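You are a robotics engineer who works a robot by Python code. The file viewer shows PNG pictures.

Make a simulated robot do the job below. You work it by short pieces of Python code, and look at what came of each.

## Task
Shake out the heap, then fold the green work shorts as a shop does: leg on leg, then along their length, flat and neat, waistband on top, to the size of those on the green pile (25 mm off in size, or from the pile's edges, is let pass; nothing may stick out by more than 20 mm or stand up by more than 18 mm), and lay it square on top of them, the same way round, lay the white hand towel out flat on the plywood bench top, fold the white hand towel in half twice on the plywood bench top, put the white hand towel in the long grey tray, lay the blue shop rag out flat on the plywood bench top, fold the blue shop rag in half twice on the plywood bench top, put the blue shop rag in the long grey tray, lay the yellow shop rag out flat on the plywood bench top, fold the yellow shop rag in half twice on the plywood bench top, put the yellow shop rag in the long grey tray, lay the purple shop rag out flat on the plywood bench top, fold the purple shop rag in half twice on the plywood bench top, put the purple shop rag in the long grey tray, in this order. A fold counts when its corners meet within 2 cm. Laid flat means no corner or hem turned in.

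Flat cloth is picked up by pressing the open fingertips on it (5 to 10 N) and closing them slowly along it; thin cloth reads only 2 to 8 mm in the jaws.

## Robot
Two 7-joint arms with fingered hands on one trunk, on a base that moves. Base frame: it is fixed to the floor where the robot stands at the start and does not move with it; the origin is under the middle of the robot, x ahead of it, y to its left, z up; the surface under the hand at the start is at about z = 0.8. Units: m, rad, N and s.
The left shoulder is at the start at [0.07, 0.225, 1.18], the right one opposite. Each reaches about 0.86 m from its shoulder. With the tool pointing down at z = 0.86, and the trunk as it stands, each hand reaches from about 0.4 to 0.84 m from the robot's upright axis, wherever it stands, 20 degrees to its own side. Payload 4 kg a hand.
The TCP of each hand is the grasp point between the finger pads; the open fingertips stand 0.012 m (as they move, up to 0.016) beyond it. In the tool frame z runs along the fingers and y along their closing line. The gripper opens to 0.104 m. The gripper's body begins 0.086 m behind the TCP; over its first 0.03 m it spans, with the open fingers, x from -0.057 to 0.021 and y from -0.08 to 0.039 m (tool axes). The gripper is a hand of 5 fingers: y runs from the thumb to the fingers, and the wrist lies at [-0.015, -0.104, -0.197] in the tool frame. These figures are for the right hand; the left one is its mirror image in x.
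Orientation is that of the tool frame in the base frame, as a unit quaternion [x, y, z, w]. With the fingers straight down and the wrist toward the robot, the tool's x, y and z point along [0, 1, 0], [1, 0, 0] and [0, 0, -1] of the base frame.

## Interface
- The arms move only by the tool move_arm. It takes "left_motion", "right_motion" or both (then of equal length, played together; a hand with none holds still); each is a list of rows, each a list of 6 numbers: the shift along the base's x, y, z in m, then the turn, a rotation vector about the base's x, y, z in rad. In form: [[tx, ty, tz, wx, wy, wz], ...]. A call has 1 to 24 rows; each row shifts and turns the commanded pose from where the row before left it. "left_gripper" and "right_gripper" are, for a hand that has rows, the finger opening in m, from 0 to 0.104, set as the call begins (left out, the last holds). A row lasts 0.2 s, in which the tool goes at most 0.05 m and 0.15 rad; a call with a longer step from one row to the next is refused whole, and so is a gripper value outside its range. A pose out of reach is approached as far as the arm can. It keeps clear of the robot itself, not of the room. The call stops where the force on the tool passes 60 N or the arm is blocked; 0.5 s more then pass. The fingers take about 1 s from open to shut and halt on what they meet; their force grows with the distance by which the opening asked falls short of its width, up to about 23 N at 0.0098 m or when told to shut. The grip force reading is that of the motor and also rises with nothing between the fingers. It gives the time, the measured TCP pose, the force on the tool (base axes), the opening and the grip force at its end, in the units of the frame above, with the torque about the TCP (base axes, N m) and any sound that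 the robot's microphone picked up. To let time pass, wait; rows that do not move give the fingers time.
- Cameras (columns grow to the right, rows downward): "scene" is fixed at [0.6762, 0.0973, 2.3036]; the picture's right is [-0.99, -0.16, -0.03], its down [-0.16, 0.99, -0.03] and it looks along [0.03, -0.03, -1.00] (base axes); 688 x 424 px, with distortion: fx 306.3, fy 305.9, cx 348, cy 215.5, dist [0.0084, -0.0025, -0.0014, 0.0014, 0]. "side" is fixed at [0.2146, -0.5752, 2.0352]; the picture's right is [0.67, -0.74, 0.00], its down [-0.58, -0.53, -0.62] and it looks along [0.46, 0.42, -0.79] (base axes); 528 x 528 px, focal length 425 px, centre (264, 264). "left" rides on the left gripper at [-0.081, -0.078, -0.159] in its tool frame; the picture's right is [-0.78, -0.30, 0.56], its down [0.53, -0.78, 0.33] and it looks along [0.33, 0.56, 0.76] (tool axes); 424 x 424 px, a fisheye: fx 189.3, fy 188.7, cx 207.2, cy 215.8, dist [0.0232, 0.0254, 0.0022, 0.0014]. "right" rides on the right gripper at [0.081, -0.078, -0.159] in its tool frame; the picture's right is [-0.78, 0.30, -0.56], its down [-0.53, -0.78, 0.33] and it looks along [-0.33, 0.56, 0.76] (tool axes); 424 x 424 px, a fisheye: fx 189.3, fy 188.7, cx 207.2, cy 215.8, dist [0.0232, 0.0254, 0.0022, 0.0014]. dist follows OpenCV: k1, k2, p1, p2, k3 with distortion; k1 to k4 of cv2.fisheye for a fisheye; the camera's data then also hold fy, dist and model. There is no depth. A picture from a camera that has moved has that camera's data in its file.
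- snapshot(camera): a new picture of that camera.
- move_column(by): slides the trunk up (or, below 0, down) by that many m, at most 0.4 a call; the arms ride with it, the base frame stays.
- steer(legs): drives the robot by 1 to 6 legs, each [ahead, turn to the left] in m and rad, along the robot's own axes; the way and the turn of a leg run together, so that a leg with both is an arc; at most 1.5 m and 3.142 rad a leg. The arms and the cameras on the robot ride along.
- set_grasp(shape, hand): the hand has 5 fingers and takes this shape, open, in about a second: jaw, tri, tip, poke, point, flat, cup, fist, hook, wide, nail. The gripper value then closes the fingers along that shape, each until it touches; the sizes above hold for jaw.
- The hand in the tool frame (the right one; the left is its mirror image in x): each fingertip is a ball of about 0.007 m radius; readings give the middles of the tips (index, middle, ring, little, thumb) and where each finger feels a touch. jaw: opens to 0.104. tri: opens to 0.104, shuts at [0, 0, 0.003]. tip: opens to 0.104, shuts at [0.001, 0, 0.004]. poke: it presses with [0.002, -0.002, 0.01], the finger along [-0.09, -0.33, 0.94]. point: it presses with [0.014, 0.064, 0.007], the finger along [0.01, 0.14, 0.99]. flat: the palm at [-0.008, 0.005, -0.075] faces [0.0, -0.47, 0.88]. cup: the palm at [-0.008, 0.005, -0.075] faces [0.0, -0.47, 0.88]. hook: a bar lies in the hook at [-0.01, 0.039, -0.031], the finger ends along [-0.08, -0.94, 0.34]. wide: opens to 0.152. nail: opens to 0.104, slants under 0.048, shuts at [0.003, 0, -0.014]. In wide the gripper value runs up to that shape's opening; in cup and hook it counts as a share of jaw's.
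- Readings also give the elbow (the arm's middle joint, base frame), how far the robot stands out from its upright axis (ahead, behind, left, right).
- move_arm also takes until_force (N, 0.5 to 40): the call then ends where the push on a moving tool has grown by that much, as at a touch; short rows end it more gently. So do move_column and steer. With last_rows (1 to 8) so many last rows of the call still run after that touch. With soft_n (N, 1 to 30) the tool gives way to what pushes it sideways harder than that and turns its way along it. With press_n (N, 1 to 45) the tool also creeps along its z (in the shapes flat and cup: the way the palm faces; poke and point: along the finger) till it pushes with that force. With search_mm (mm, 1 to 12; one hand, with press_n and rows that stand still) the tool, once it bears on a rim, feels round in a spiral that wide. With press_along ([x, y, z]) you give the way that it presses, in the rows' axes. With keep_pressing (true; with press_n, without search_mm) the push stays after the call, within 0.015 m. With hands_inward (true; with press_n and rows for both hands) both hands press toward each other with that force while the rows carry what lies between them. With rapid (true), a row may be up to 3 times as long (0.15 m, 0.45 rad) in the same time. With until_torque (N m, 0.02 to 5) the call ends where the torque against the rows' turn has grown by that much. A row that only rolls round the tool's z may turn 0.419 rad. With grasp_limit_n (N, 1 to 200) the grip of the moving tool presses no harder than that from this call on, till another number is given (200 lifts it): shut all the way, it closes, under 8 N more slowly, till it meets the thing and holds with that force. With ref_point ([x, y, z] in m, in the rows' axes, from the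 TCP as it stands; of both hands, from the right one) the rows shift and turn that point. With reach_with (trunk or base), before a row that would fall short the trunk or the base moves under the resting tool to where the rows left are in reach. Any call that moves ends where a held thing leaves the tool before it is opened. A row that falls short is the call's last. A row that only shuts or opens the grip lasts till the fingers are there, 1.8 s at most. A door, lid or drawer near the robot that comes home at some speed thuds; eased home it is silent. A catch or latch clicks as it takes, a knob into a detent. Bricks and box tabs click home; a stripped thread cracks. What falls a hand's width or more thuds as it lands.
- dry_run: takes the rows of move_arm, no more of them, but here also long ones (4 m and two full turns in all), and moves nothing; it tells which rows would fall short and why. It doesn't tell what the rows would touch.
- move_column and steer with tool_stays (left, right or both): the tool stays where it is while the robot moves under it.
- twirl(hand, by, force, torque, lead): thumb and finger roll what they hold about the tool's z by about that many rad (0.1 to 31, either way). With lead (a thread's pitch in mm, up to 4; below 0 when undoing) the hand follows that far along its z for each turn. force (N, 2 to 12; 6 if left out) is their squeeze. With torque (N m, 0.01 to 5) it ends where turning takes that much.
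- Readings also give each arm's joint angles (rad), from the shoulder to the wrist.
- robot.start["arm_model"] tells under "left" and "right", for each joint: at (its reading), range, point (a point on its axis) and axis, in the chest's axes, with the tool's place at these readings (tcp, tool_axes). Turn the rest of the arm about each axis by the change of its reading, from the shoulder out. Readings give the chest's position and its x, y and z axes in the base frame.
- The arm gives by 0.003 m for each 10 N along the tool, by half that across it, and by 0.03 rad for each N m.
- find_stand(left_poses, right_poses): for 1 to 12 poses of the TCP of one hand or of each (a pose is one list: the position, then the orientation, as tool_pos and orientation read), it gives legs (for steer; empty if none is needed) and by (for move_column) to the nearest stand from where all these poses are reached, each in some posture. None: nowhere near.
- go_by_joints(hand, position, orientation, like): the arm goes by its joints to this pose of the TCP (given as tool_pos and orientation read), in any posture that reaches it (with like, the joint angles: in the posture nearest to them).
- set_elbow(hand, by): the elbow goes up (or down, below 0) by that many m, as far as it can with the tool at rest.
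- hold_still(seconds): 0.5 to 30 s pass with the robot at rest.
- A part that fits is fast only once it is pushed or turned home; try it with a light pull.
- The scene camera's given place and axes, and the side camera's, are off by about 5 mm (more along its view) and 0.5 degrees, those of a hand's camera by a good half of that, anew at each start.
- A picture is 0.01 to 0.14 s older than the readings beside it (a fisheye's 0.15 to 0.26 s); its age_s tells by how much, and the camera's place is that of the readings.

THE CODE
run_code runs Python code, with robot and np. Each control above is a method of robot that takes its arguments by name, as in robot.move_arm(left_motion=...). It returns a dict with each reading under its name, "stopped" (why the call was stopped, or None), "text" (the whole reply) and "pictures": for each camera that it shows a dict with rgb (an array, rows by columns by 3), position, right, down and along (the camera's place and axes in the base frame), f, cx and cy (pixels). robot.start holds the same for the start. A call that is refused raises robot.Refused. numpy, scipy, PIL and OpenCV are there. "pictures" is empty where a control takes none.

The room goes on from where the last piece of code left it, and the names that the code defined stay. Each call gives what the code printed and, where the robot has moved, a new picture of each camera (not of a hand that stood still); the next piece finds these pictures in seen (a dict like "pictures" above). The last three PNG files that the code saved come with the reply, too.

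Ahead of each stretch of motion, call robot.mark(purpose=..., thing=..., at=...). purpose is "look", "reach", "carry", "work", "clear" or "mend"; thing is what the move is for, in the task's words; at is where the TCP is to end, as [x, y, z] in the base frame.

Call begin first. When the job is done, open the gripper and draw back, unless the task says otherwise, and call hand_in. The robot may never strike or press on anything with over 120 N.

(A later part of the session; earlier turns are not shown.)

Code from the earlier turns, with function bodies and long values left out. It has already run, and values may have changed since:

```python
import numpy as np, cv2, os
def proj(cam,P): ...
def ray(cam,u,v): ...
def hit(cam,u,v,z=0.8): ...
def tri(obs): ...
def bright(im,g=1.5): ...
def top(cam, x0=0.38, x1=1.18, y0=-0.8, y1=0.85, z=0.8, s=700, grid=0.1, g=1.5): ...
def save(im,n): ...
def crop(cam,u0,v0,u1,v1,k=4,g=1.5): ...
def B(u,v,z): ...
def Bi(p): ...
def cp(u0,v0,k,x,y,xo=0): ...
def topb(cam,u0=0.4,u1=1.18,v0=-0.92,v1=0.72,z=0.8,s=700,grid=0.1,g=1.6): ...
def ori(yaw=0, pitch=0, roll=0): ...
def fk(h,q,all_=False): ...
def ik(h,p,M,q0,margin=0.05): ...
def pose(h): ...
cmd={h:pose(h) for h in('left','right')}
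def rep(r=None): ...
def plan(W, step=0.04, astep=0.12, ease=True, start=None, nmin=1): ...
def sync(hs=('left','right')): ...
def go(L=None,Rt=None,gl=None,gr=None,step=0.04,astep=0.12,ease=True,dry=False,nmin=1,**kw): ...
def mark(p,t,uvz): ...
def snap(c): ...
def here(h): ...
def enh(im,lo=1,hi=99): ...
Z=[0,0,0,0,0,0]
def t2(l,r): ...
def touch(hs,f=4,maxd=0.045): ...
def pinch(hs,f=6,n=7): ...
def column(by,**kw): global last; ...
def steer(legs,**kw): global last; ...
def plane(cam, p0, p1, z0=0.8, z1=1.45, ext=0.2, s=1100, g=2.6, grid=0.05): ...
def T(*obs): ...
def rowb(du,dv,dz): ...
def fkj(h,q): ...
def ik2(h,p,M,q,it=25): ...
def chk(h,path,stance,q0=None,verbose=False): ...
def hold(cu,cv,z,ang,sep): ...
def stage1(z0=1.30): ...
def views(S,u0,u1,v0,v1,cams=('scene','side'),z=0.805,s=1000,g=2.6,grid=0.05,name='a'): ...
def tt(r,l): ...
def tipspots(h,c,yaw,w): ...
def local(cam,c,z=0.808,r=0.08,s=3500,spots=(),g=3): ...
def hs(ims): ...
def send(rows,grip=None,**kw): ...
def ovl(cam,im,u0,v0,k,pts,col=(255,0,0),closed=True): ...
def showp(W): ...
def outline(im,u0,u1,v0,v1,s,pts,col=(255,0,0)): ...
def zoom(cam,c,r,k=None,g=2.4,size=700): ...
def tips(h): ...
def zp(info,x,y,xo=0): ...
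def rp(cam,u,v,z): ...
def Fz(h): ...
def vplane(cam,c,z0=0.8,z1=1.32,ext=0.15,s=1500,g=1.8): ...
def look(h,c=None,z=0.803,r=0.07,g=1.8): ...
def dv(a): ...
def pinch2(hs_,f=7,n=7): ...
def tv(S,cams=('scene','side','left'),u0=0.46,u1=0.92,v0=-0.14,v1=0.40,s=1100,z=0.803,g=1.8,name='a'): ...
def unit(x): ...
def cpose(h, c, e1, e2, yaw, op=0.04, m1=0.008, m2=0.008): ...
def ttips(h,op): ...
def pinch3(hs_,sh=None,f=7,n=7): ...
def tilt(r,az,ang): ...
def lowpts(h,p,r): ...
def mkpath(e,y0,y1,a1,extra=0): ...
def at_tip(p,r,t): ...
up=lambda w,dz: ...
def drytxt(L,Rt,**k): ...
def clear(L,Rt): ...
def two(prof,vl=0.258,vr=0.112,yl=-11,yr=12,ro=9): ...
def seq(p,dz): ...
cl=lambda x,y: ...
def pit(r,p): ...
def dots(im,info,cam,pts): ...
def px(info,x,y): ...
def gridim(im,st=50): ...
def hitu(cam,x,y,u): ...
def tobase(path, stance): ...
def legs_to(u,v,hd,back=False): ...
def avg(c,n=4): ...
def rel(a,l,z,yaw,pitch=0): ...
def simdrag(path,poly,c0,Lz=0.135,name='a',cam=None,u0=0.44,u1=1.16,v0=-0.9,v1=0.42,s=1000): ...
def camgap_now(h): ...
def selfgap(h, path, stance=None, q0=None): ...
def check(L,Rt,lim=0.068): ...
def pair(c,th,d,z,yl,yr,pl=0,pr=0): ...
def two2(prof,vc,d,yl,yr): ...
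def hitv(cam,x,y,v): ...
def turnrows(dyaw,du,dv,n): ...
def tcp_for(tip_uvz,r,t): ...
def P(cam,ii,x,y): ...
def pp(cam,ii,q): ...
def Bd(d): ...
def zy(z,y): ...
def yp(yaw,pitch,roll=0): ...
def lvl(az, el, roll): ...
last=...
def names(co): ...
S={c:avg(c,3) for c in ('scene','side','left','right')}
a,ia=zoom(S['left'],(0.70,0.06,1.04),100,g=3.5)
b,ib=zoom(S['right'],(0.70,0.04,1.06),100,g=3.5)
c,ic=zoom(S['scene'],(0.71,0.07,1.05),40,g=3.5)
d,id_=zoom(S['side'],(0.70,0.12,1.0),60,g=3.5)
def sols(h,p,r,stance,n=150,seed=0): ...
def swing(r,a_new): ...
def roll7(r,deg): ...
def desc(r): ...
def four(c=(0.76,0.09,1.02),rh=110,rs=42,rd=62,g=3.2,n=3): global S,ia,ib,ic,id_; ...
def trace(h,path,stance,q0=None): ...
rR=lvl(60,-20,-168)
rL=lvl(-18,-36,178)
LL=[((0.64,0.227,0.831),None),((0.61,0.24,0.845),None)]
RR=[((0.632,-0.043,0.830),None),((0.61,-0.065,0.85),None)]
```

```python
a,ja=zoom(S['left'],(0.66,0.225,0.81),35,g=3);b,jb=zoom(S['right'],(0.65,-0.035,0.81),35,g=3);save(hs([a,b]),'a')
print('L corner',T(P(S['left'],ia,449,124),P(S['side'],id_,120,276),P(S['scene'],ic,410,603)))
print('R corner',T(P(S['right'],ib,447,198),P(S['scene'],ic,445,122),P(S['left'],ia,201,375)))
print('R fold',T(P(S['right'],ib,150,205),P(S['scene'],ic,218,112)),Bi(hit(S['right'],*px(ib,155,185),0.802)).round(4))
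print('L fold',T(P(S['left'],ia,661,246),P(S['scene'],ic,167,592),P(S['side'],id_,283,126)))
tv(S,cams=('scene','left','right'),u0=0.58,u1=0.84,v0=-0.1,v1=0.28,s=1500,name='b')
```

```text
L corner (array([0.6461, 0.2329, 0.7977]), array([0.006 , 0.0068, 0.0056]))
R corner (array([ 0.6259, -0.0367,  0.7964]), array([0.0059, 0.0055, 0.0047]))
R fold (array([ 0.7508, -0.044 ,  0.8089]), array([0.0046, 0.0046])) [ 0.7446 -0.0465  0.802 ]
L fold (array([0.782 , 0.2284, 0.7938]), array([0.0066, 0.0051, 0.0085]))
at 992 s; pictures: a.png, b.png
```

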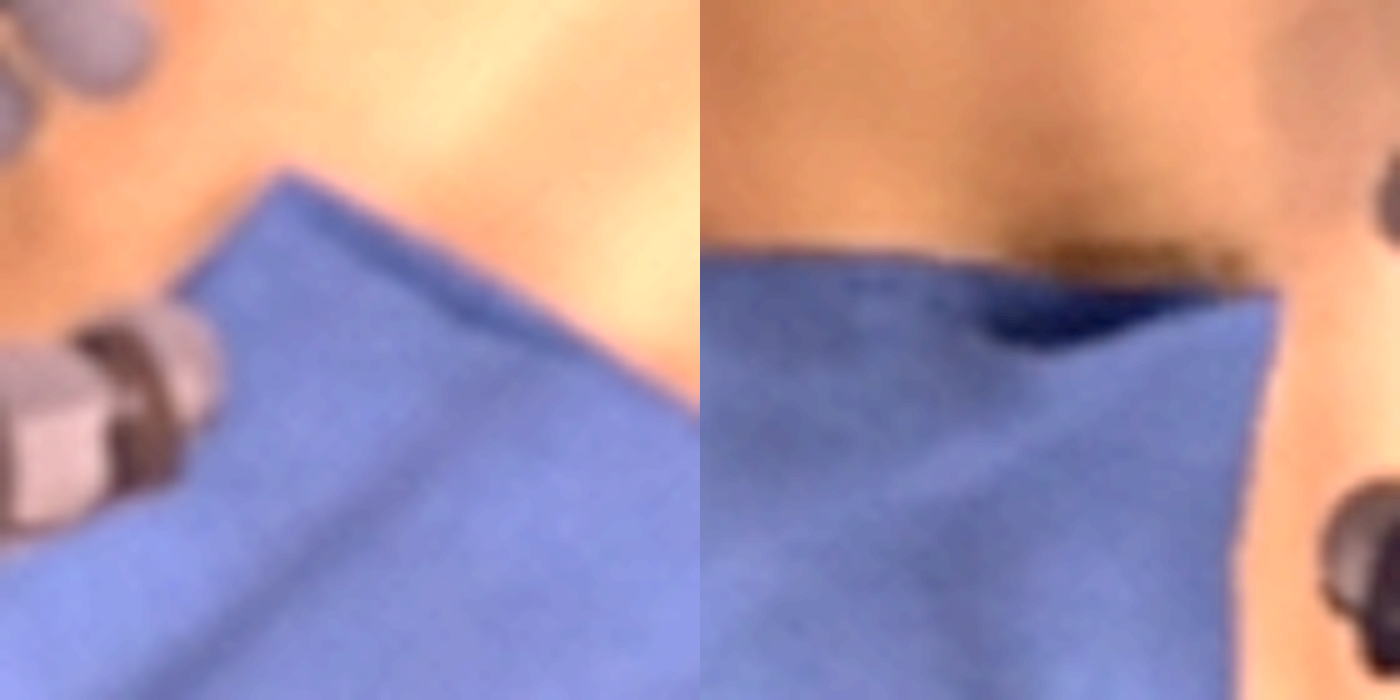

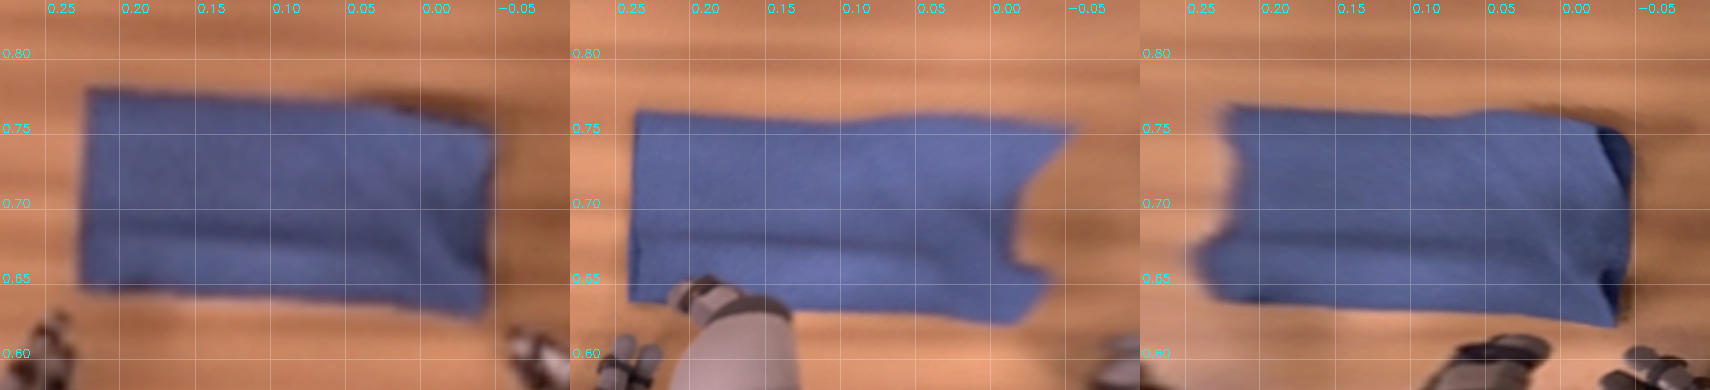

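```python
def toe(h,p,t=25): return pit(ori(0,0,t if h=='right' else -t),p)
vc=0.08
prof2=[(0.4515,0.8165,80),(0.47,0.87,50),(0.53,0.912,15),(0.59,0.912,-12),(0.65,0.875,-30),(0.682,0.83,-38)]
rn=cmd['right'][1]
preR=[((0.58,-0.06,0.91),roll7(rn,-25)),((0.56,-0.04,0.94),roll7(rn,-90)),((0.53,-0.02,0.93),roll7(rn,-150)),((0.46,0.0,0.89),toe('right',35)),((0.41,0.015,0.83),toe('right',78))]
for p,r in preR: print(desc(r))
chk('right',preR,(0.054,0.072,-0.3,1.33),verbose=True)
preL=[((0.64,0.2,0.90),lvl(-30,-55,150)),((0.712,0.10,0.87),ori(-92)),((0.712,0.096,0.813),ori(-92)),((0.6,0.086,0.813),ori(8)),((0.50,0.12,0.89),toe('left',35)),((0.41,0.145,0.83),toe('left',78))]
chk('left',preL,(0.054,0.072,-0.3,1.33),verbose=True)
qR=trace('right',preR,(0.054,0.072,-0.3,1.33))[1][-1];qL=trace('left',preL,(0.054,0.072,-0.3,1.33))[1][-1]
for t in (25,35):
  for bu in (0.054,0.12):
    for cz in (1.33,1.26,1.2):
        e,qs,els,gap=trace('right',[((u,vc-0.05,z),toe('right',p,t)) for u,z,p in prof2],(bu,0.072,-0.3,cz),q0=qR)
        print(t,bu,cz,'e%.3f gap %.3f'%(e,gap),qs[0].round(2),els[0].round(2),qs[-1].round(2))
```

```text
x [ 0.96 -0.26  0.04] y [-0.06 -0.35 -0.93] z [ 0.26  0.9  -0.35]
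x [0.59 0.63 0.5 ] y [ 0.73 -0.16 -0.66] z [-0.34  0.76 -0.56]
x [-0.39  0.82  0.42] y [ 0.83  0.51 -0.24] z [-0.41  0.25 -0.88]
x [-0.24  0.91  0.35] y [ 0.82 -0.    0.57] z [ 0.52  0.42 -0.74]
x [-0.41  0.91  0.09] y [0.21 0.   0.98] z [ 0.89  0.42 -0.19]
    right [ 0.58 -0.06  0.91] e0.000/0.000 x0.47 m0.47 [ 1.36  0.79 -2.09  1.6   1.81 -0.41  2.37] el [ 0.36 -0.38  1.27] wr [ 0.52 -0.2   1.08]
    right [ 0.56 -0.04  0.94] e0.000/0.000 x0.47 m0.78 [ 1.24  0.82 -1.78  1.61  1.65 -0.63  1.33] el [ 0.35 -0.38  1.25] wr [ 0.54 -0.18  1.11]
    right [ 0.53 -0.02  0.93] e0.000/0.000 x0.46 m0.84 [ 1.2   0.76 -1.71  1.68  1.46 -0.68  0.5 ] el [ 0.36 -0.37  1.23] wr [ 0.53 -0.14  1.12]
    right [0.46 0.   0.89] e0.000/0.000 x0.39 m0.57 [-0.05  0.68 -1.    1.94 -1.16 -0.65  2.  ] el [ 0.12 -0.35  1.06] wr [ 0.28 -0.1   0.97]
    right [0.41 0.02 0.83] e0.000/0.000 x0.58 m0.24 [ 0.05  0.35 -1.33  1.01 -2.24 -1.5   2.77] el [ 0.14 -0.25  1.01] wr [ 0.22 -0.08  0.76]
    left [0.64 0.2  0.9 ] e0.000/0.000 x0.55 m0.38 [ 1.32  0.48 -1.84  1.2   1.83 -1.05 -2.62] el [0.42 0.43 1.25] wr [0.63 0.25 1.12]
    left [0.71 0.1  0.87] e0.021/0.050 x0.64 m0.04 [ 1.14 -0.1  -1.37  0.07  2.01 -1.12 -1.71] el [0.42 0.28 1.19] wr [0.7  0.21 1.07]
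    left [0.71 0.1  0.81] e0.042/0.042 x0.64 m0.04 [ 1.05 -0.11 -1.34  0.07  1.99 -1.01 -1.77] el [0.41 0.28 1.16] wr [0.67 0.2  1.02]
    left [0.6  0.09 0.81] e0.000/0.019 x0.53 m0.63 [ 0.77  0.22 -1.43  1.31  0.16 -1.2   1.48] el [0.35 0.35 1.1 ] wr [0.49 0.09 1.01]
    left [0.5  0.12 0.89] e0.000/0.000 x0.41 m0.65 [ 0.41  0.7  -1.47  1.86 -1.   -0.92  2.16] el [0.23 0.49 1.09] wr [0.32 0.22 0.97]
    left [0.41 0.14 0.83] e0.000/0.000 x0.58 m0.29 [ 0.18  0.4  -1.59  1.03 -2.01 -1.62  2.72] el [0.18 0.41 1.02] wr [0.22 0.24 0.76]
25 0.054 1.33 e0.030 gap 0.100 [ 0.17  0.22 -1.38  0.76 -2.19 -1.56  2.85] [ 0.18 -0.21  1.01] [ 1.04 -0.02 -1.21  0.27  1.43 -1.01  0.4 ]
25 0.054 1.26 e0.000 gap 0.107 [ 0.16  0.43 -1.39  1.25 -2.13 -1.4   2.63] [ 0.17 -0.27  0.96] [ 1.09  0.05 -1.1   0.45  1.31 -1.19  0.52]
25 0.054 1.2 e0.000 gap 0.107 [ 0.17  0.55 -1.38  1.55 -2.07 -1.29  2.48] [ 0.17 -0.31  0.91] [ 1.11  0.15 -1.03  0.72  1.24 -1.33  0.68]
25 0.12 1.33 e0.000 gap 0.107 [ 0.06  0.27 -1.4   0.87 -2.23 -1.62  2.76] [ 0.21 -0.22  1.01] [ 0.89  0.21 -1.17  0.81  1.25 -1.09  0.7 ]
25 0.12 1.26 e0.000 gap 0.107 [ 0.05  0.47 -1.42  1.33 -2.19 -1.47  2.55] [ 0.21 -0.29  0.96] [ 0.9   0.29 -1.05  1.06  1.16 -1.27  0.84]
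25 0.12 1.2 e0.000 gap 0.107 [ 0.06  0.59 -1.42  1.62 -2.14 -1.37  2.4 ] [ 0.21 -0.32  0.91] [ 0.93  0.32 -0.96  1.2   1.13 -1.42  0.91]
35 0.054 1.33 e0.010 gap 0.106 [ 0.33  0.24 -1.77  0.71 -1.96 -1.66  2.96] [ 0.22 -0.21  1.02] [ 1.06 -0.1  -1.56  0.07  2.07 -0.98  0.2 ]
35 0.054 1.26 e0.000 gap 0.107 [ 0.25  0.48 -1.48  1.22 -2.17 -1.39  2.8 ] [ 0.2  -0.29  0.97] [ 1.12  0.18 -1.41  0.59  1.74 -1.02  0.59]
35 0.054 1.2 e0.000 gap 0.107 [ 0.27  0.61 -1.47  1.53 -2.11 -1.28  2.66] [ 0.2  -0.33  0.93] [ 1.16  0.28 -1.32  0.82  1.61 -1.12  0.76]
35 0.12 1.33 e0.000 gap 0.107 [ 0.12  0.31 -1.48  0.85 -2.27 -1.61  2.9 ] [ 0.23 -0.24  1.01] [ 0.99  0.31 -1.52  0.86  1.69 -0.83  0.72]
35 0.12 1.26 e0.000 gap 0.107 [ 0.14  0.52 -1.5   1.31 -2.22 -1.45  2.71] [ 0.23 -0.3   0.97] [ 1.01  0.42 -1.37  1.11  1.51 -0.98  0.91]
35 0.12 1.2 e0.000 gap 0.107 [ 0.16  0.65 -1.51  1.61 -2.18 -1.34  2.57] [ 0.23 -0.34  0.93] [ 1.03  0.47 -1.24  1.26  1.43 -1.12  1.01]
at 992 s; pictures: none, as the robot has not moved
```

```python
for bu,cz in ((0.054,1.22),(0.09,1.24),(0.12,1.24)):
    print(bu,cz);chk('left',preL,(bu,0.072,-0.3,cz),verbose=True)
```

```text
0.054 1.22
    left [0.64 0.2  0.9 ] e0.000/0.000 x0.52 m0.50 [ 1.5   0.57 -1.78  1.38  1.86 -1.21 -2.51] el [0.41 0.46 1.2 ] wr [0.63 0.25 1.12]
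    left [0.71 0.1  0.87] e0.000/0.000 x0.63 m0.44 [ 1.3   0.09 -1.45  0.48  2.01 -1.19 -1.4 ] el [0.44 0.3  1.13] wr [0.73 0.2  1.07]
    left [0.71 0.1  0.81] e0.005/0.005 x0.64 m0.09 [ 1.22 -0.09 -1.38  0.13  1.99 -1.19 -1.62] el [0.43 0.25 1.11] wr [0.72 0.2  1.01]
    left [0.6  0.09 0.81] e0.000/0.000 x0.47 m0.61 [ 1.04  0.32 -1.56  1.6   0.41 -1.4   1.56] el [0.4  0.38 1.06] wr [0.49 0.09 1.01]
    left [0.5  0.12 0.89] e0.000/0.000 x0.32 m0.30 [ 0.75  0.8  -1.68  2.21 -0.69 -1.15  2.02] el [0.29 0.52 1.04] wr [0.32 0.22 0.97]
    left [0.41 0.14 0.83] e0.000/0.000 x0.47 m0.45 [ 0.34  0.66 -1.76  1.63 -1.88 -1.55  2.39] el [0.21 0.48 0.96] wr [0.22 0.24 0.76]
0.09 1.24
    left [0.64 0.2  0.9 ] e0.000/0.000 x0.49 m0.58 [ 1.48  0.63 -1.81  1.54  1.8  -1.14 -2.42] el [0.44 0.48 1.21] wr [0.63 0.25 1.12]
    left [0.71 0.1  0.87] e0.000/0.000 x0.60 m0.65 [ 1.25  0.25 -1.51  0.82  1.98 -1.06 -1.24] el [0.47 0.36 1.14] wr [0.73 0.2  1.07]
    left [0.71 0.1  0.81] e0.000/0.000 x0.62 m0.55 [ 1.15  0.15 -1.46  0.62  1.95 -1.05 -1.39] el [0.46 0.32 1.11] wr [0.73 0.2  1.01]
    left [0.6  0.09 0.81] e0.000/0.000 x0.46 m0.54 [ 0.92  0.33 -1.51  1.68  0.29 -1.46  1.57] el [0.41 0.38 1.05] wr [0.49 0.09 1.01]
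    left [0.5  0.12 0.89] e0.000/0.000 x0.32 m0.29 [ 0.62  0.8  -1.68  2.22 -0.82 -1.18  2.02] el [0.3  0.52 1.04] wr [0.32 0.22 0.97]
    left [0.41 0.14 0.83] e0.000/0.000 x0.48 m0.40 [ 0.25  0.63 -1.75  1.56 -1.95 -1.6   2.4 ] el [0.23 0.47 0.97] wr [0.22 0.24 0.76]
0.12 1.24
    left [0.64 0.2  0.9 ] e0.000/0.000 x0.46 m0.67 [ 1.49  0.69 -1.83  1.67  1.75 -1.11 -2.33] el [0.46 0.49 1.21] wr [0.63 0.25 1.12]
    left [0.71 0.1  0.87] e0.000/0.000 x0.57 m0.75 [ 1.25  0.35 -1.55  1.05  1.95 -0.98 -1.12] el [0.49 0.39 1.14] wr [0.73 0.2  1.07]
    left [0.71 0.1  0.81] e0.000/0.000 x0.59 m0.67 [ 1.14  0.27 -1.51  0.89  1.92 -0.96 -1.24] el [0.49 0.36 1.11] wr [0.73 0.2  1.01]
    left [0.6  0.09 0.81] e0.000/0.000 x0.43 m0.47 [ 0.85  0.35 -1.48  1.78  0.23 -1.54  1.57] el [0.43 0.39 1.03] wr [0.49 0.09 1.01]
    left [0.5  0.12 0.89] e0.000/0.000 x0.31 m0.24 [ 0.56  0.81 -1.7   2.27 -0.89 -1.23  2.  ] el [0.32 0.52 1.03] wr [0.32 0.22 0.97]
    left [0.41 0.14 0.83] e0.000/0.000 x0.48 m0.37 [ 0.2   0.63 -1.77  1.57 -2.   -1.64  2.37] el [0.24 0.48 0.97] wr [0.22 0.24 0.76]
at 992 s; pictures: none, as the robot has not moved
```

```python
L=[((0.61,0.24,0.89),lvl(-25,-42,172)),((0.63,0.19,0.95),lvl(-40,-62,150)),((0.665,0.11,0.97),ori(-92))]
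Rt=[((0.58,-0.08,0.90),roll7(rn,-15)),((0.54,-0.09,0.98),roll7(rn,-85)),((0.49,-0.08,1.01),roll7(rn,-160))]
for p,r in L: print(desc(r))
if check(L,Rt):
    mark('reach','blue shop rag',(0.712,0.10,0.88))
    go(L,Rt,gl=0.08,gr=0.036,astep=0.14)
    column(-0.09);steer([[0.046,0]]);rep()
```

```text
x [-0.33 -0.94  0.1 ] y [-0.66  0.15 -0.74] z [ 0.67 -0.31 -0.67]
x [-0.22 -0.95  0.23] y [-0.91  0.11 -0.41] z [ 0.36 -0.3  -0.88]
x [ 1.   -0.03  0.  ] y [-0.03 -1.    0.  ] z [ 0. -0. -1.]
every row is in reach | left cam/forearm [0.107, 0.105, 0.076] | right cam/forearm [0.106, 0.107, 0.107] | hands 0.167
base uv [0.095 0.072] heading -0.2 None
t 1000.6 stopped None base [0.0832, 0.0854, 0.146] chest z 1.245
  left uvz [0.7112 0.1118 0.8775] yaw -92 z [-0.01  0.   -1.  ] F [-0.1, -0.6, -0.3] w 0.0793 g 0.1 q [ 1.42  0.28 -1.91  0.92  2.38 -0.91 -1.33] el [0.49 0.37 1.19]
  right uvz [ 0.5379 -0.0804  0.9197] yaw 39 z [-0.36  0.17 -0.92] F [0.2, 0.6, 0.1] w 0.0348 g 0.0 q [ 1.55  0.99 -1.96  1.95  1.62 -0.65  0.32] el [ 0.36 -0.42  1.23]
at 1001 s; pictures: scene, right, left, side
```

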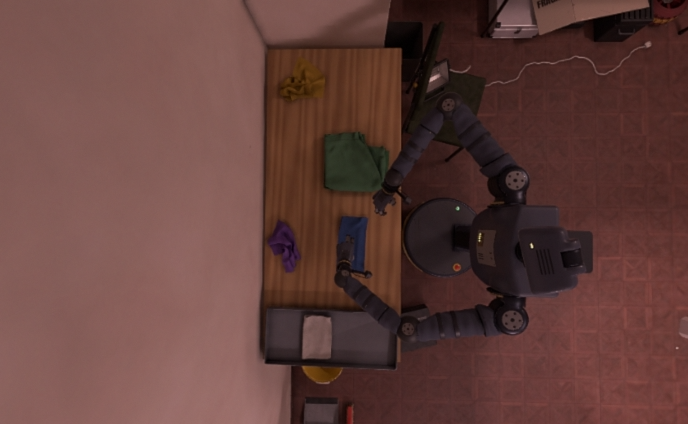

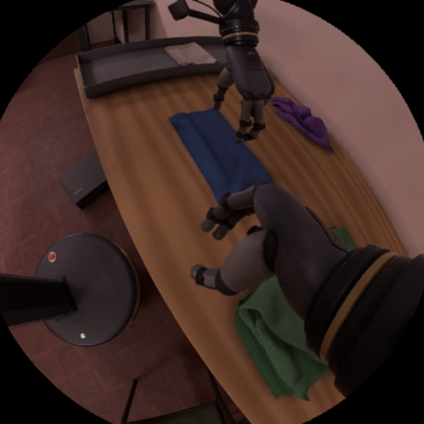

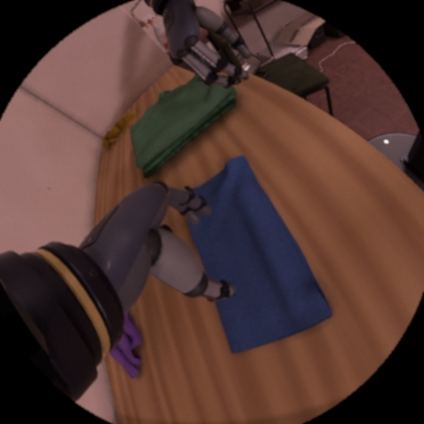

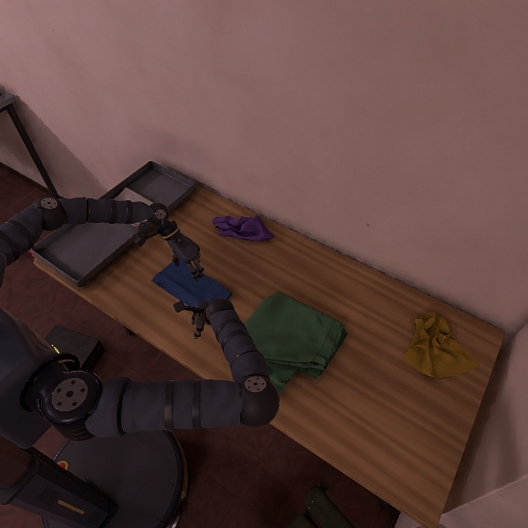

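```python
print(last['left_fingertips'])
L=[((0.711,0.108,0.86),ori(-92)),((0.710,0.105,0.84),ori(-92)),((0.710,0.104,0.825),ori(-92)),((0.710,0.104,0.817),ori(-92))]
Rt=[((0.50,-0.05,0.92),toe('right',5)),((0.455,-0.02,0.895),toe('right',35)),((0.425,0.0,0.86),toe('right',60)),((0.415,0.01,0.825),toe('right',80))]
if check(L,Rt):
    mark('reach','blue shop rag',(0.71,0.104,0.817))
    go(L,Rt,astep=0.14);rep();print(tips('left').round(4))
```

```text
[[-0.009, 0.047, 0.0046], [0.009, 0.0465, 0.0036], [0.0244, -0.0075, -0.0564], [0.0365, -0.008, -0.0618], [0.0, -0.0477, 0.003]]
every row is in reach | left cam/forearm [0.093, 0.092, 0.091, 0.091] | right cam/forearm [0.107, 0.107, 0.107, 0.107] | hands 0.169
t 1004.9 stopped None base [0.0829, 0.0853, 0.146] chest z 1.245
  left uvz [0.7096 0.1032 0.8167] yaw -92 z [-0.  0. -1.] F [-0.6, -0.6, -0.2] w 0.0793 g 0.1 q [ 1.28  0.2  -1.86  0.73  2.36 -0.91 -1.43] el [0.48 0.34 1.15]
  right uvz [0.4139 0.0091 0.825 ] yaw -2 z [ 0.89  0.42 -0.16] F [0.2, 0.2, -1.1] w 0.035 g 0.0 q [ 0.36  0.54 -1.93  1.48 -1.87 -1.73  2.37] el [ 0.26 -0.31  0.97]
[[0.6987 0.0566 0.812 ]
 [0.7167 0.0564 0.813 ]
 [0.7345 0.1096 0.873 ]
 [0.7466 0.1096 0.8784]
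 [0.7115 0.1509 0.8138]]
at 1005 s; pictures: scene, right, left, side
```

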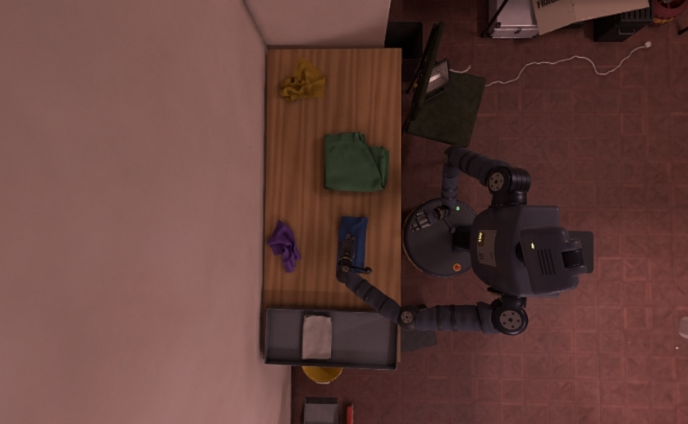

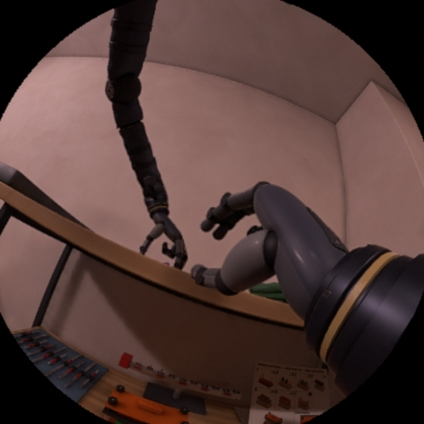

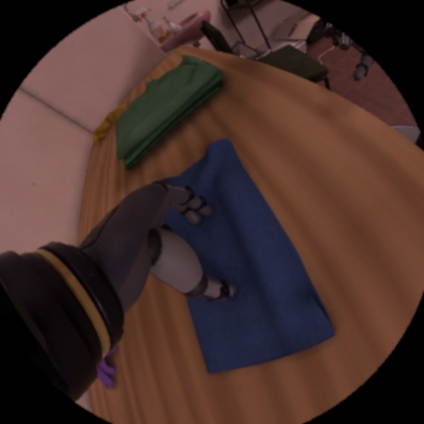

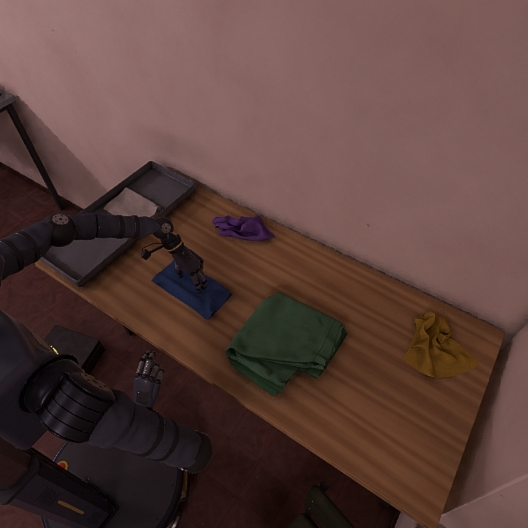

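```python
mark('work','blue shop rag',(0.60,0.085,0.813))
go([((0.710,0.104,0.8145),ori(-92,1))],None)
send({'left':[Z]*4},press_n=3);print(tips('left')[[0,1,4]].round(4),last['left_mean force'])
send({'left':turnrows(96,-0.108,-0.02,20)},press_n=3)
rep()
S={k:avg(k,3) for k in ('scene','side','left')}
tv(S,u0=0.42,u1=0.78,v0=-0.06,v1=0.24,s=1800)
```

```text
[[0.6988 0.0555 0.8081]
 [0.7169 0.0553 0.809 ]
 [0.7116 0.1498 0.8081]] [0.0, 0.2, 0.8]
t 1008.8 stopped None base [0.0829, 0.0853, 0.146] chest z 1.2447
  left uvz [0.6694 0.0946 0.8129] yaw -55 z [ 0.01 -0.01 -1.  ] F [0.5, -0.7, 2.7] w 0.0715 g 1.1 q [ 1.65  0.17 -2.57  1.38  2.21  0.02 -0.23] el [0.5  0.34 1.25]
  right uvz [0.4138 0.0095 0.8252] yaw -2 z [ 0.89  0.42 -0.16] F [-0.3, 0.1, -0.8] w 0.035 g 0.0 q [ 0.36  0.54 -1.93  1.48 -1.87 -1.73  2.37] el [ 0.26 -0.31  0.97]
at 1009 s; pictures: scene, left, side, a.png
```

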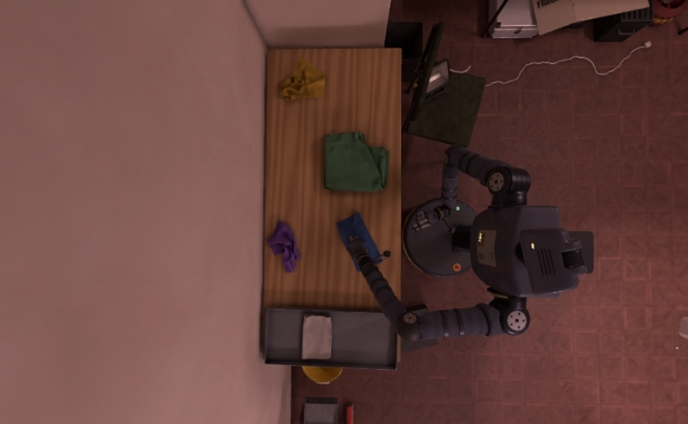

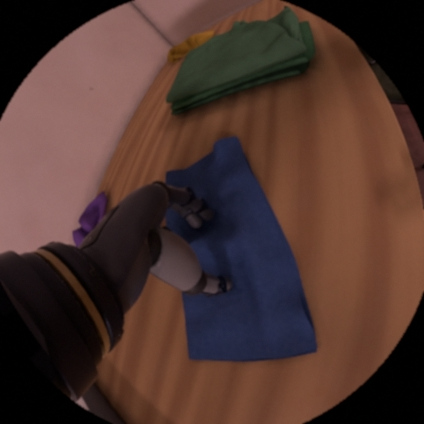

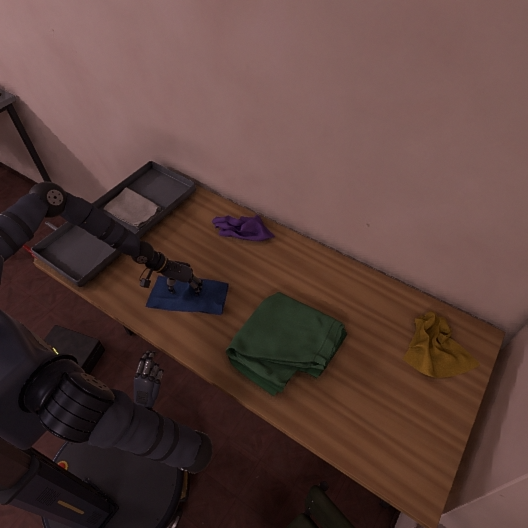

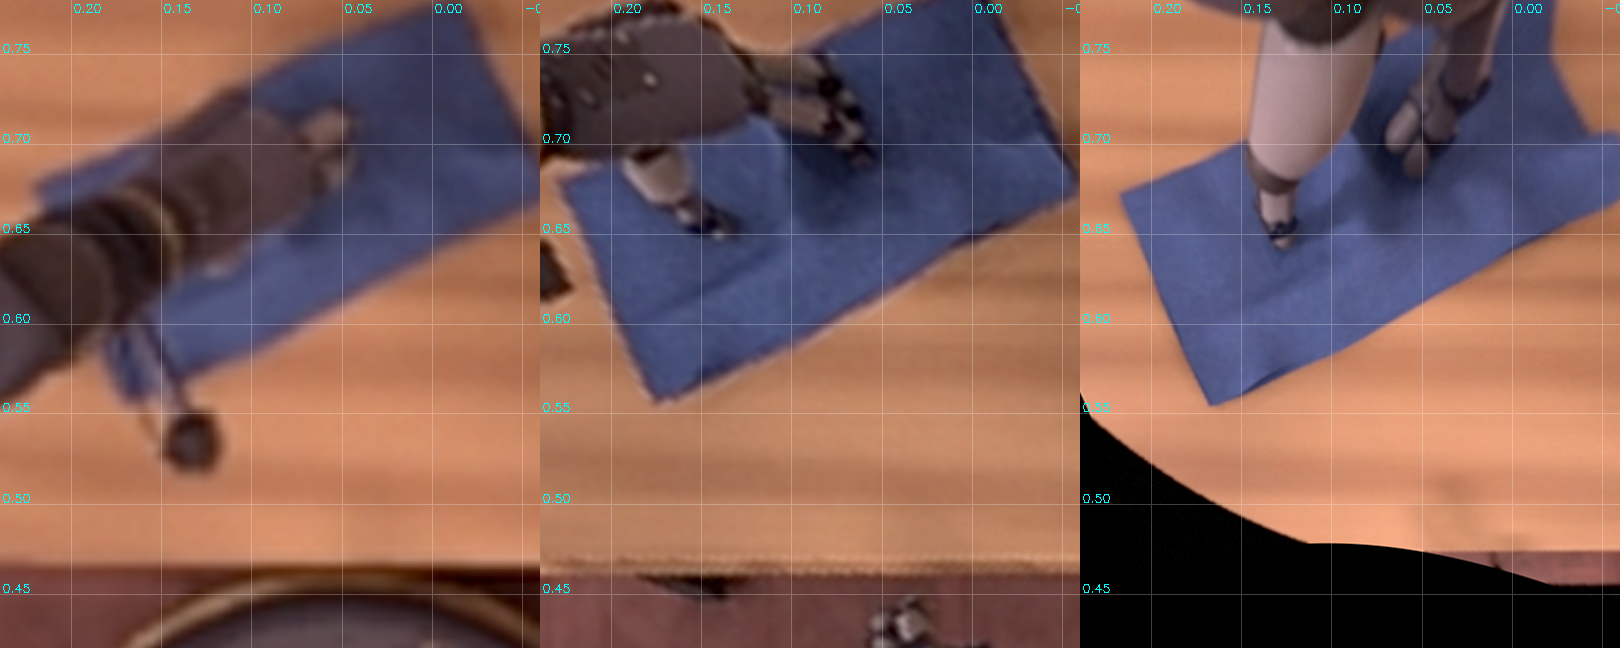

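```python
print(last['text'][-700:])
last=robot.set_elbow(hand='left',by=-0.13);sync();rep()
p,r=pose('left');p=Bi(p)
L=[((0.635,0.09,p[2]),ori(-20,1)),((0.60,0.085,p[2]),ori(16,1))]
print(check(L,None))
```

```text
.0, 0.01, -0.01]
right_width: 0.035
right_finger_force: 0.0
right_shape: tri
right_fingertips: [[0.0091, 0.0253, 0.004], [-0.0091, 0.0246, 0.0027], [-0.0251, -0.0064, -0.0547], [-0.0359, -0.0085, -0.0614], [0.0002, -0.0255, 0.0029]]
right_joint angles: [0.356, 0.543, -1.934, 1.482, -1.871, -1.73, 2.374]
right_elbow: [0.3033, -0.2657, 0.9654]
left joints allow a turn about the tool's z of: [1.396, 0.0]
trunk travel left (down, up): [-0.739, 0.201]
robot x, y, heading: [0.0829, 0.0853, 0.146]
stands out: [0.635, 0.27, 0.345, 0.457]
chest position: [0.0862, 0.0869, 1.2447]
chest axes: [[0.9899, 0.142, 0.0], [-0.142, 0.9899, -0.0004], [-0.0001, 0.0004, 1.0]]
stops so far: 6, the hardest at 118 N
t 1009.4 stopped None base [0.0829, 0.0853, 0.146] chest z 1.2447
  left uvz [0.6692 0.0944 0.8128] yaw -55 z [ 0.   -0.01 -1.  ] F [0.8, -0.3, 2.3] w 0.073 g 0.7 q [ 1.65  0.17 -2.57  1.38  2.21  0.02 -0.23] el [0.5  0.34 1.25]
  right uvz [0.4138 0.0092 0.8252] yaw -1 z [ 0.89  0.42 -0.16] F [0.9, 0.1, -0.4] w 0.035 g 0.1 q [ 0.36  0.54 -1.93  1.48 -1.87 -1.73  2.37] el [ 0.26 -0.31  0.97]
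left hand would fall short: row 2, 3, 4, 5, 6, 7, 8, 9, 10, 11 (row 2: joint 3, 5 at its end (1 is at the shoulder); short by 0.008 m and 0.122 rad; another posture of the arm reaches the last pose; with reach_with the robot looks for a place from which the rows are in reach) | left cam/forearm [0.12, 0.107] | hands 0.127
False
at 1009 s; pictures: scene, side
```

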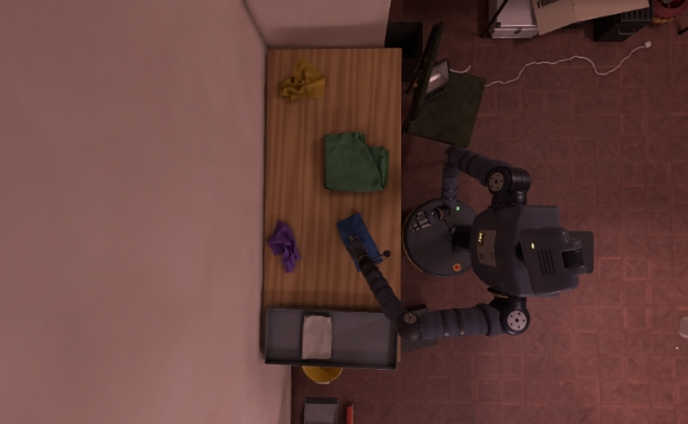

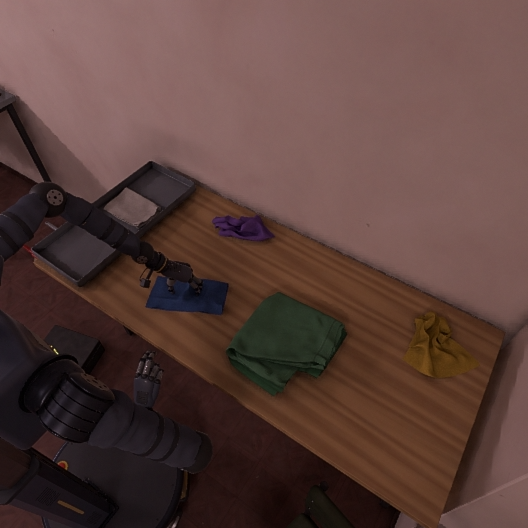

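```python
print(last['text'][-900:])
o=sols('left',p,r,(0.095,0.072,-0.2,1.2447),n=200);o=o[np.argsort(o[:,9])]
print(o[::max(1,len(o)//30)].round(2))
```

```text
208, 0.017, -0.23]
left_elbow: [0.4392, 0.409, 1.2516]
left hand out of reach, approached as far as the arm can: row 1
right_tool_pos: [0.4078, 0.0709, 0.8252]
right_orientation: [0.384, 0.657, 0.584, 0.282]
right_contact_force: [0.9, 0.1, -0.4]
right_ft_torque: [0.02, 0.0, -0.03]
right_width: 0.035
right_finger_force: 0.1
right_shape: tri
right_fingertips: [[0.0091, 0.0253, 0.004], [-0.0091, 0.0246, 0.0027], [-0.0251, -0.0064, -0.0547], [-0.0359, -0.0085, -0.0614], [0.0002, -0.0255, 0.0029]]
right_joint angles: [0.356, 0.543, -1.934, 1.482, -1.871, -1.73, 2.374]
right_elbow: [0.3033, -0.2657, 0.9654]
trunk travel left (down, up): [-0.739, 0.201]
robot x, y, heading: [0.0829, 0.0853, 0.146]
stands out: [0.635, 0.27, 0.344, 0.457]
chest position: [0.0862, 0.0865, 1.2447]
chest axes: [[0.9899, 0.142, 0.0001], [-0.142, 0.9899, 0.0], [-0.0001, 0.0, 1.0]]
stops so far: 6, the hardest at 118 N
[[ 0.44 -0.1  -0.2   1.36 -2.71  1.31  2.4   0.32  0.26  0.96]
 [ 0.44 -0.11 -0.19  1.36  0.43 -1.32 -0.75  0.32  0.26  0.96]
 [ 0.45 -0.06 -0.25  1.36  0.48 -1.29 -0.7   0.33  0.27  0.96]
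 [ 0.45 -0.04 -0.28  1.36  0.49 -1.28 -0.68  0.33  0.28  0.96]
 [ 0.42 -0.24 -0.02  1.36  0.3  -1.36 -0.88  0.32  0.22  0.96]
 [ 0.43 -0.33  0.09  1.36  0.2  -1.39 -0.98  0.31  0.19  0.97]
 [ 0.43 -0.35  0.13  1.36  0.17 -1.39 -1.    0.31  0.18  0.97]
 [ 0.43 -0.36  0.14  1.36  0.16 -1.4  -1.01  0.31  0.18  0.97]
 [ 0.55  0.16 -0.58  1.36  0.71 -1.15 -0.47  0.35  0.34  0.97]
 [ 0.56  0.19 -0.62  1.36  0.73 -1.13 -0.45  0.35  0.35  0.98]
 [ 0.59  0.23 -0.69  1.36 -2.37  1.09  2.74  0.36  0.36  0.98]
 [ 0.64  0.27 -0.78  1.36 -2.31  1.04  2.79  0.37  0.37  0.99]
 [ 0.64  0.28 -0.79  1.36 -2.31  1.04  2.79  0.37  0.37  1.  ]
 [ 0.67  0.31 -0.85  1.36  0.87 -1.01 -0.31  0.38  0.38  1.  ]
 [ 0.7   0.33 -0.9   1.36  0.9  -0.98 -0.29  0.38  0.39  1.01]
 [ 0.72  0.34 -0.94  1.36 -2.23  0.96  2.87  0.38  0.39  1.01]
 [ 0.76  0.37 -1.02  1.36 -2.19  0.92  2.91  0.39  0.4   1.02]
 [ 0.82  0.4  -1.12  1.36  1.   -0.87 -0.19  0.4   0.41  1.04]
 [ 0.83  0.4  -1.13  1.36 -2.14  0.86  2.96  0.4   0.41  1.04]
 [ 0.87  0.42 -1.22  1.36  1.04 -0.82 -0.14  0.41  0.41  1.05]
 [ 0.94  0.44 -1.32  1.36  1.09 -0.76 -0.1   0.42  0.42  1.07]
 [ 1.1   0.45 -1.58  1.36  1.19 -0.62  0.    0.44  0.42  1.11]
 [ 1.26  0.43 -1.84  1.36  1.29 -0.47  0.1   0.46  0.42  1.15]
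 [ 1.38  0.39 -2.04  1.36 -1.77  0.35 -2.96  0.47  0.4   1.18]
 [ 1.38  0.39 -2.04  1.36 -1.77  0.35 -2.96  0.47  0.4   1.18]
 [ 1.38  0.39 -2.04  1.36 -1.77  0.35 -2.96  0.47  0.4   1.18]
 [ 1.38  0.39 -2.05  1.36 -1.77  0.35 -2.96  0.47  0.4   1.18]
 [ 1.38  0.39 -2.05  1.36 -1.77  0.35 -2.96  0.47  0.4   1.18]
 [ 1.38  0.39 -2.05  1.36 -1.77  0.35 -2.96  0.47  0.4   1.18]
 [ 1.38  0.39 -2.05  1.36 -1.77  0.35 -2.96  0.47  0.4   1.18]
 [ 1.38  0.39 -2.05  1.36 -1.77  0.35 -2.96  0.47  0.4   1.18]
 [ 1.38  0.39 -2.05  1.36 -1.77  0.35 -2.96  0.47  0.4   1.18]
 [ 1.38  0.39 -2.05  1.36 -1.77  0.35 -2.96  0.47  0.4   1.18]
 [ 1.38  0.39 -2.05  1.36 -1.77  0.35 -2.96  0.47  0.4   1.18]
 [ 1.4   0.38 -2.08  1.36 -1.76  0.33 -2.95  0.47  0.4   1.18]
 [ 1.5   0.32 -2.26  1.36 -1.68  0.21 -2.88  0.48  0.38  1.21]
 [ 1.62  0.19 -2.53  1.35 -1.02  0.02  2.96  0.49  0.34  1.25]
 [ 1.62  0.19 -2.53  1.35 -1.02  0.02  2.96  0.49  0.34  1.25]
 [ 1.62  0.19 -2.52  1.36 -1.38  0.02 -2.96  0.49  0.35  1.25]
 [ 1.62  0.19 -2.53  1.36  1.37 -0.02  0.57  0.49  0.35  1.25]]
at 1009 s; pictures: none, as the robot has not moved
```

```python
L=[((0.670,0.0945,0.820),ori(-57,1)),((0.680,0.097,0.824),ori(-67,1))]
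print(check(L,None))
mark('mend','blue shop rag',(0.68,0.097,0.824))
go(L,None,gl=0.08);rep()
last=robot.set_elbow(hand='left',by=-0.16);sync();rep()
L=[((0.675,0.095,0.813),ori(-66,1)),((0.635,0.09,0.813),ori(-25,1)),((0.60,0.085,0.813),ori(12,1))]
print(check(L,None))
```

```text
every row is in reach | left cam/forearm [0.107, 0.107] | hands 0.199
True
t 1010.2 stopped None base [0.0829, 0.0853, 0.146] chest z 1.2465
  left uvz [0.6792 0.0982 0.8227] yaw -67 z [ 0.01 -0.01 -1.  ] F [0.4, 0.2, -0.6] w 0.0786 g 0.1 q [ 1.46  0.35 -2.16  1.26  2.16 -0.33 -0.67] el [0.48 0.39 1.2 ]
  right uvz [0.4141 0.0089 0.825 ] yaw -1 z [ 0.89  0.42 -0.16] F [0.3, 0.1, -0.1] w 0.035 g 0.0 q [ 0.35  0.54 -1.93  1.47 -1.87 -1.73  2.38] el [ 0.26 -0.31  0.97]
t 1012.1 stopped None base [0.0829, 0.0853, 0.146] chest z 1.2438
  left uvz [0.6789 0.0986 0.8231] yaw -67 z [ 0.01 -0.02 -1.  ] F [-0.1, -0.2, -1.2] w 0.0786 g 0.0 q [ 0.83  0.37 -1.03  1.27  1.19 -0.96 -0.56] el [0.41 0.4  1.04]
  right uvz [0.4139 0.009  0.8251] yaw -2 z [ 0.89  0.42 -0.16] F [-0.3, -0.1, 0.5] w 0.035 g 0.1 q [ 0.36  0.54 -1.93  1.48 -1.87 -1.73  2.37] el [ 0.26 -0.31  0.96]
every row is in reach | left cam/forearm [0.105, 0.107, 0.107] | hands 0.127
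True
at 1012 s; pictures: scene, left, side
```

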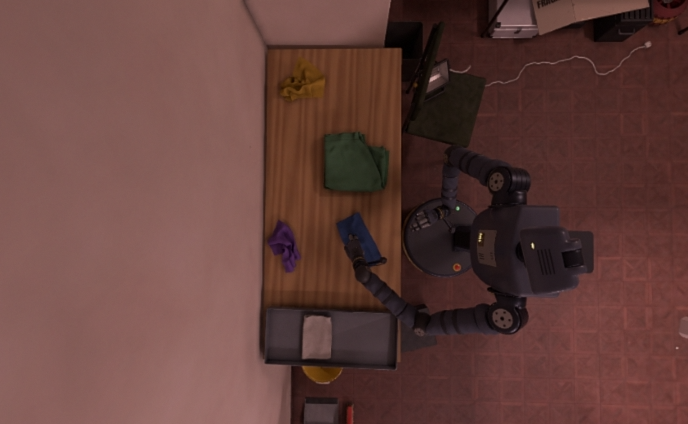

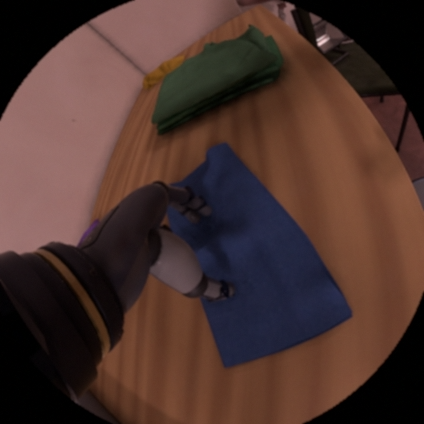

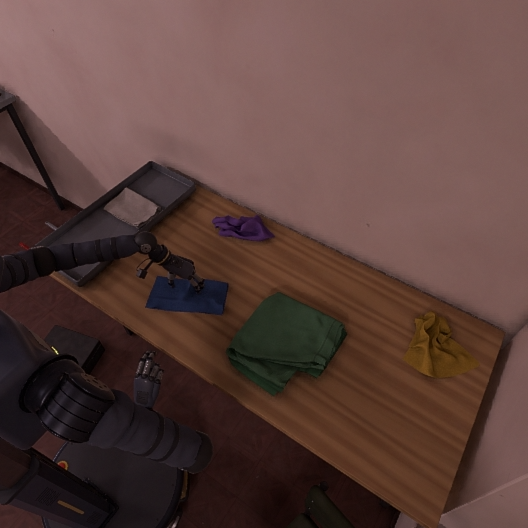

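```python
mark('work','blue shop rag',(0.60,0.09,0.813))
go([((0.676,0.087,0.820),ori(-66,1)),((0.675,0.085,0.814),ori(-66,1))],None,step=0.012)
send({'left':[Z]*4},press_n=3);print(tips('left')[[0,1,4]].round(4),last['left_mean force'])
send({'left':turnrows(72,-0.075,0.006,20)},press_n=3)
rep()
S={k:avg(k,3) for k in ('scene','side','left')}
tv(S,u0=0.42,u1=0.78,v0=-0.06,v1=0.24,s=1800)
```

```text
[[0.6853 0.0362 0.8094]
 [0.7015 0.0435 0.8092]
 [0.6548 0.127  0.8086]] [-0.04, -0.02, 1.99]
t 1018.6 stopped None base [0.0829, 0.0853, 0.146] chest z 1.2438
  left uvz [0.5999 0.0903 0.8124] yaw 6 z [ 0.02  0.   -1.  ] F [1.7, 0.6, 3.6] w 0.079 g 0.1 q [ 0.41  0.18 -0.9   1.72 -0.13 -1.48  1.02] el [0.31 0.34 0.95]
  right uvz [0.4138 0.0091 0.8251] yaw -2 z [ 0.89  0.42 -0.16] F [0.2, 0.0, 0.1] w 0.035 g 0.0 q [ 0.36  0.54 -1.93  1.48 -1.87 -1.73  2.37] el [ 0.26 -0.31  0.96]
at 1019 s; pictures: scene, left, side, a.png
```

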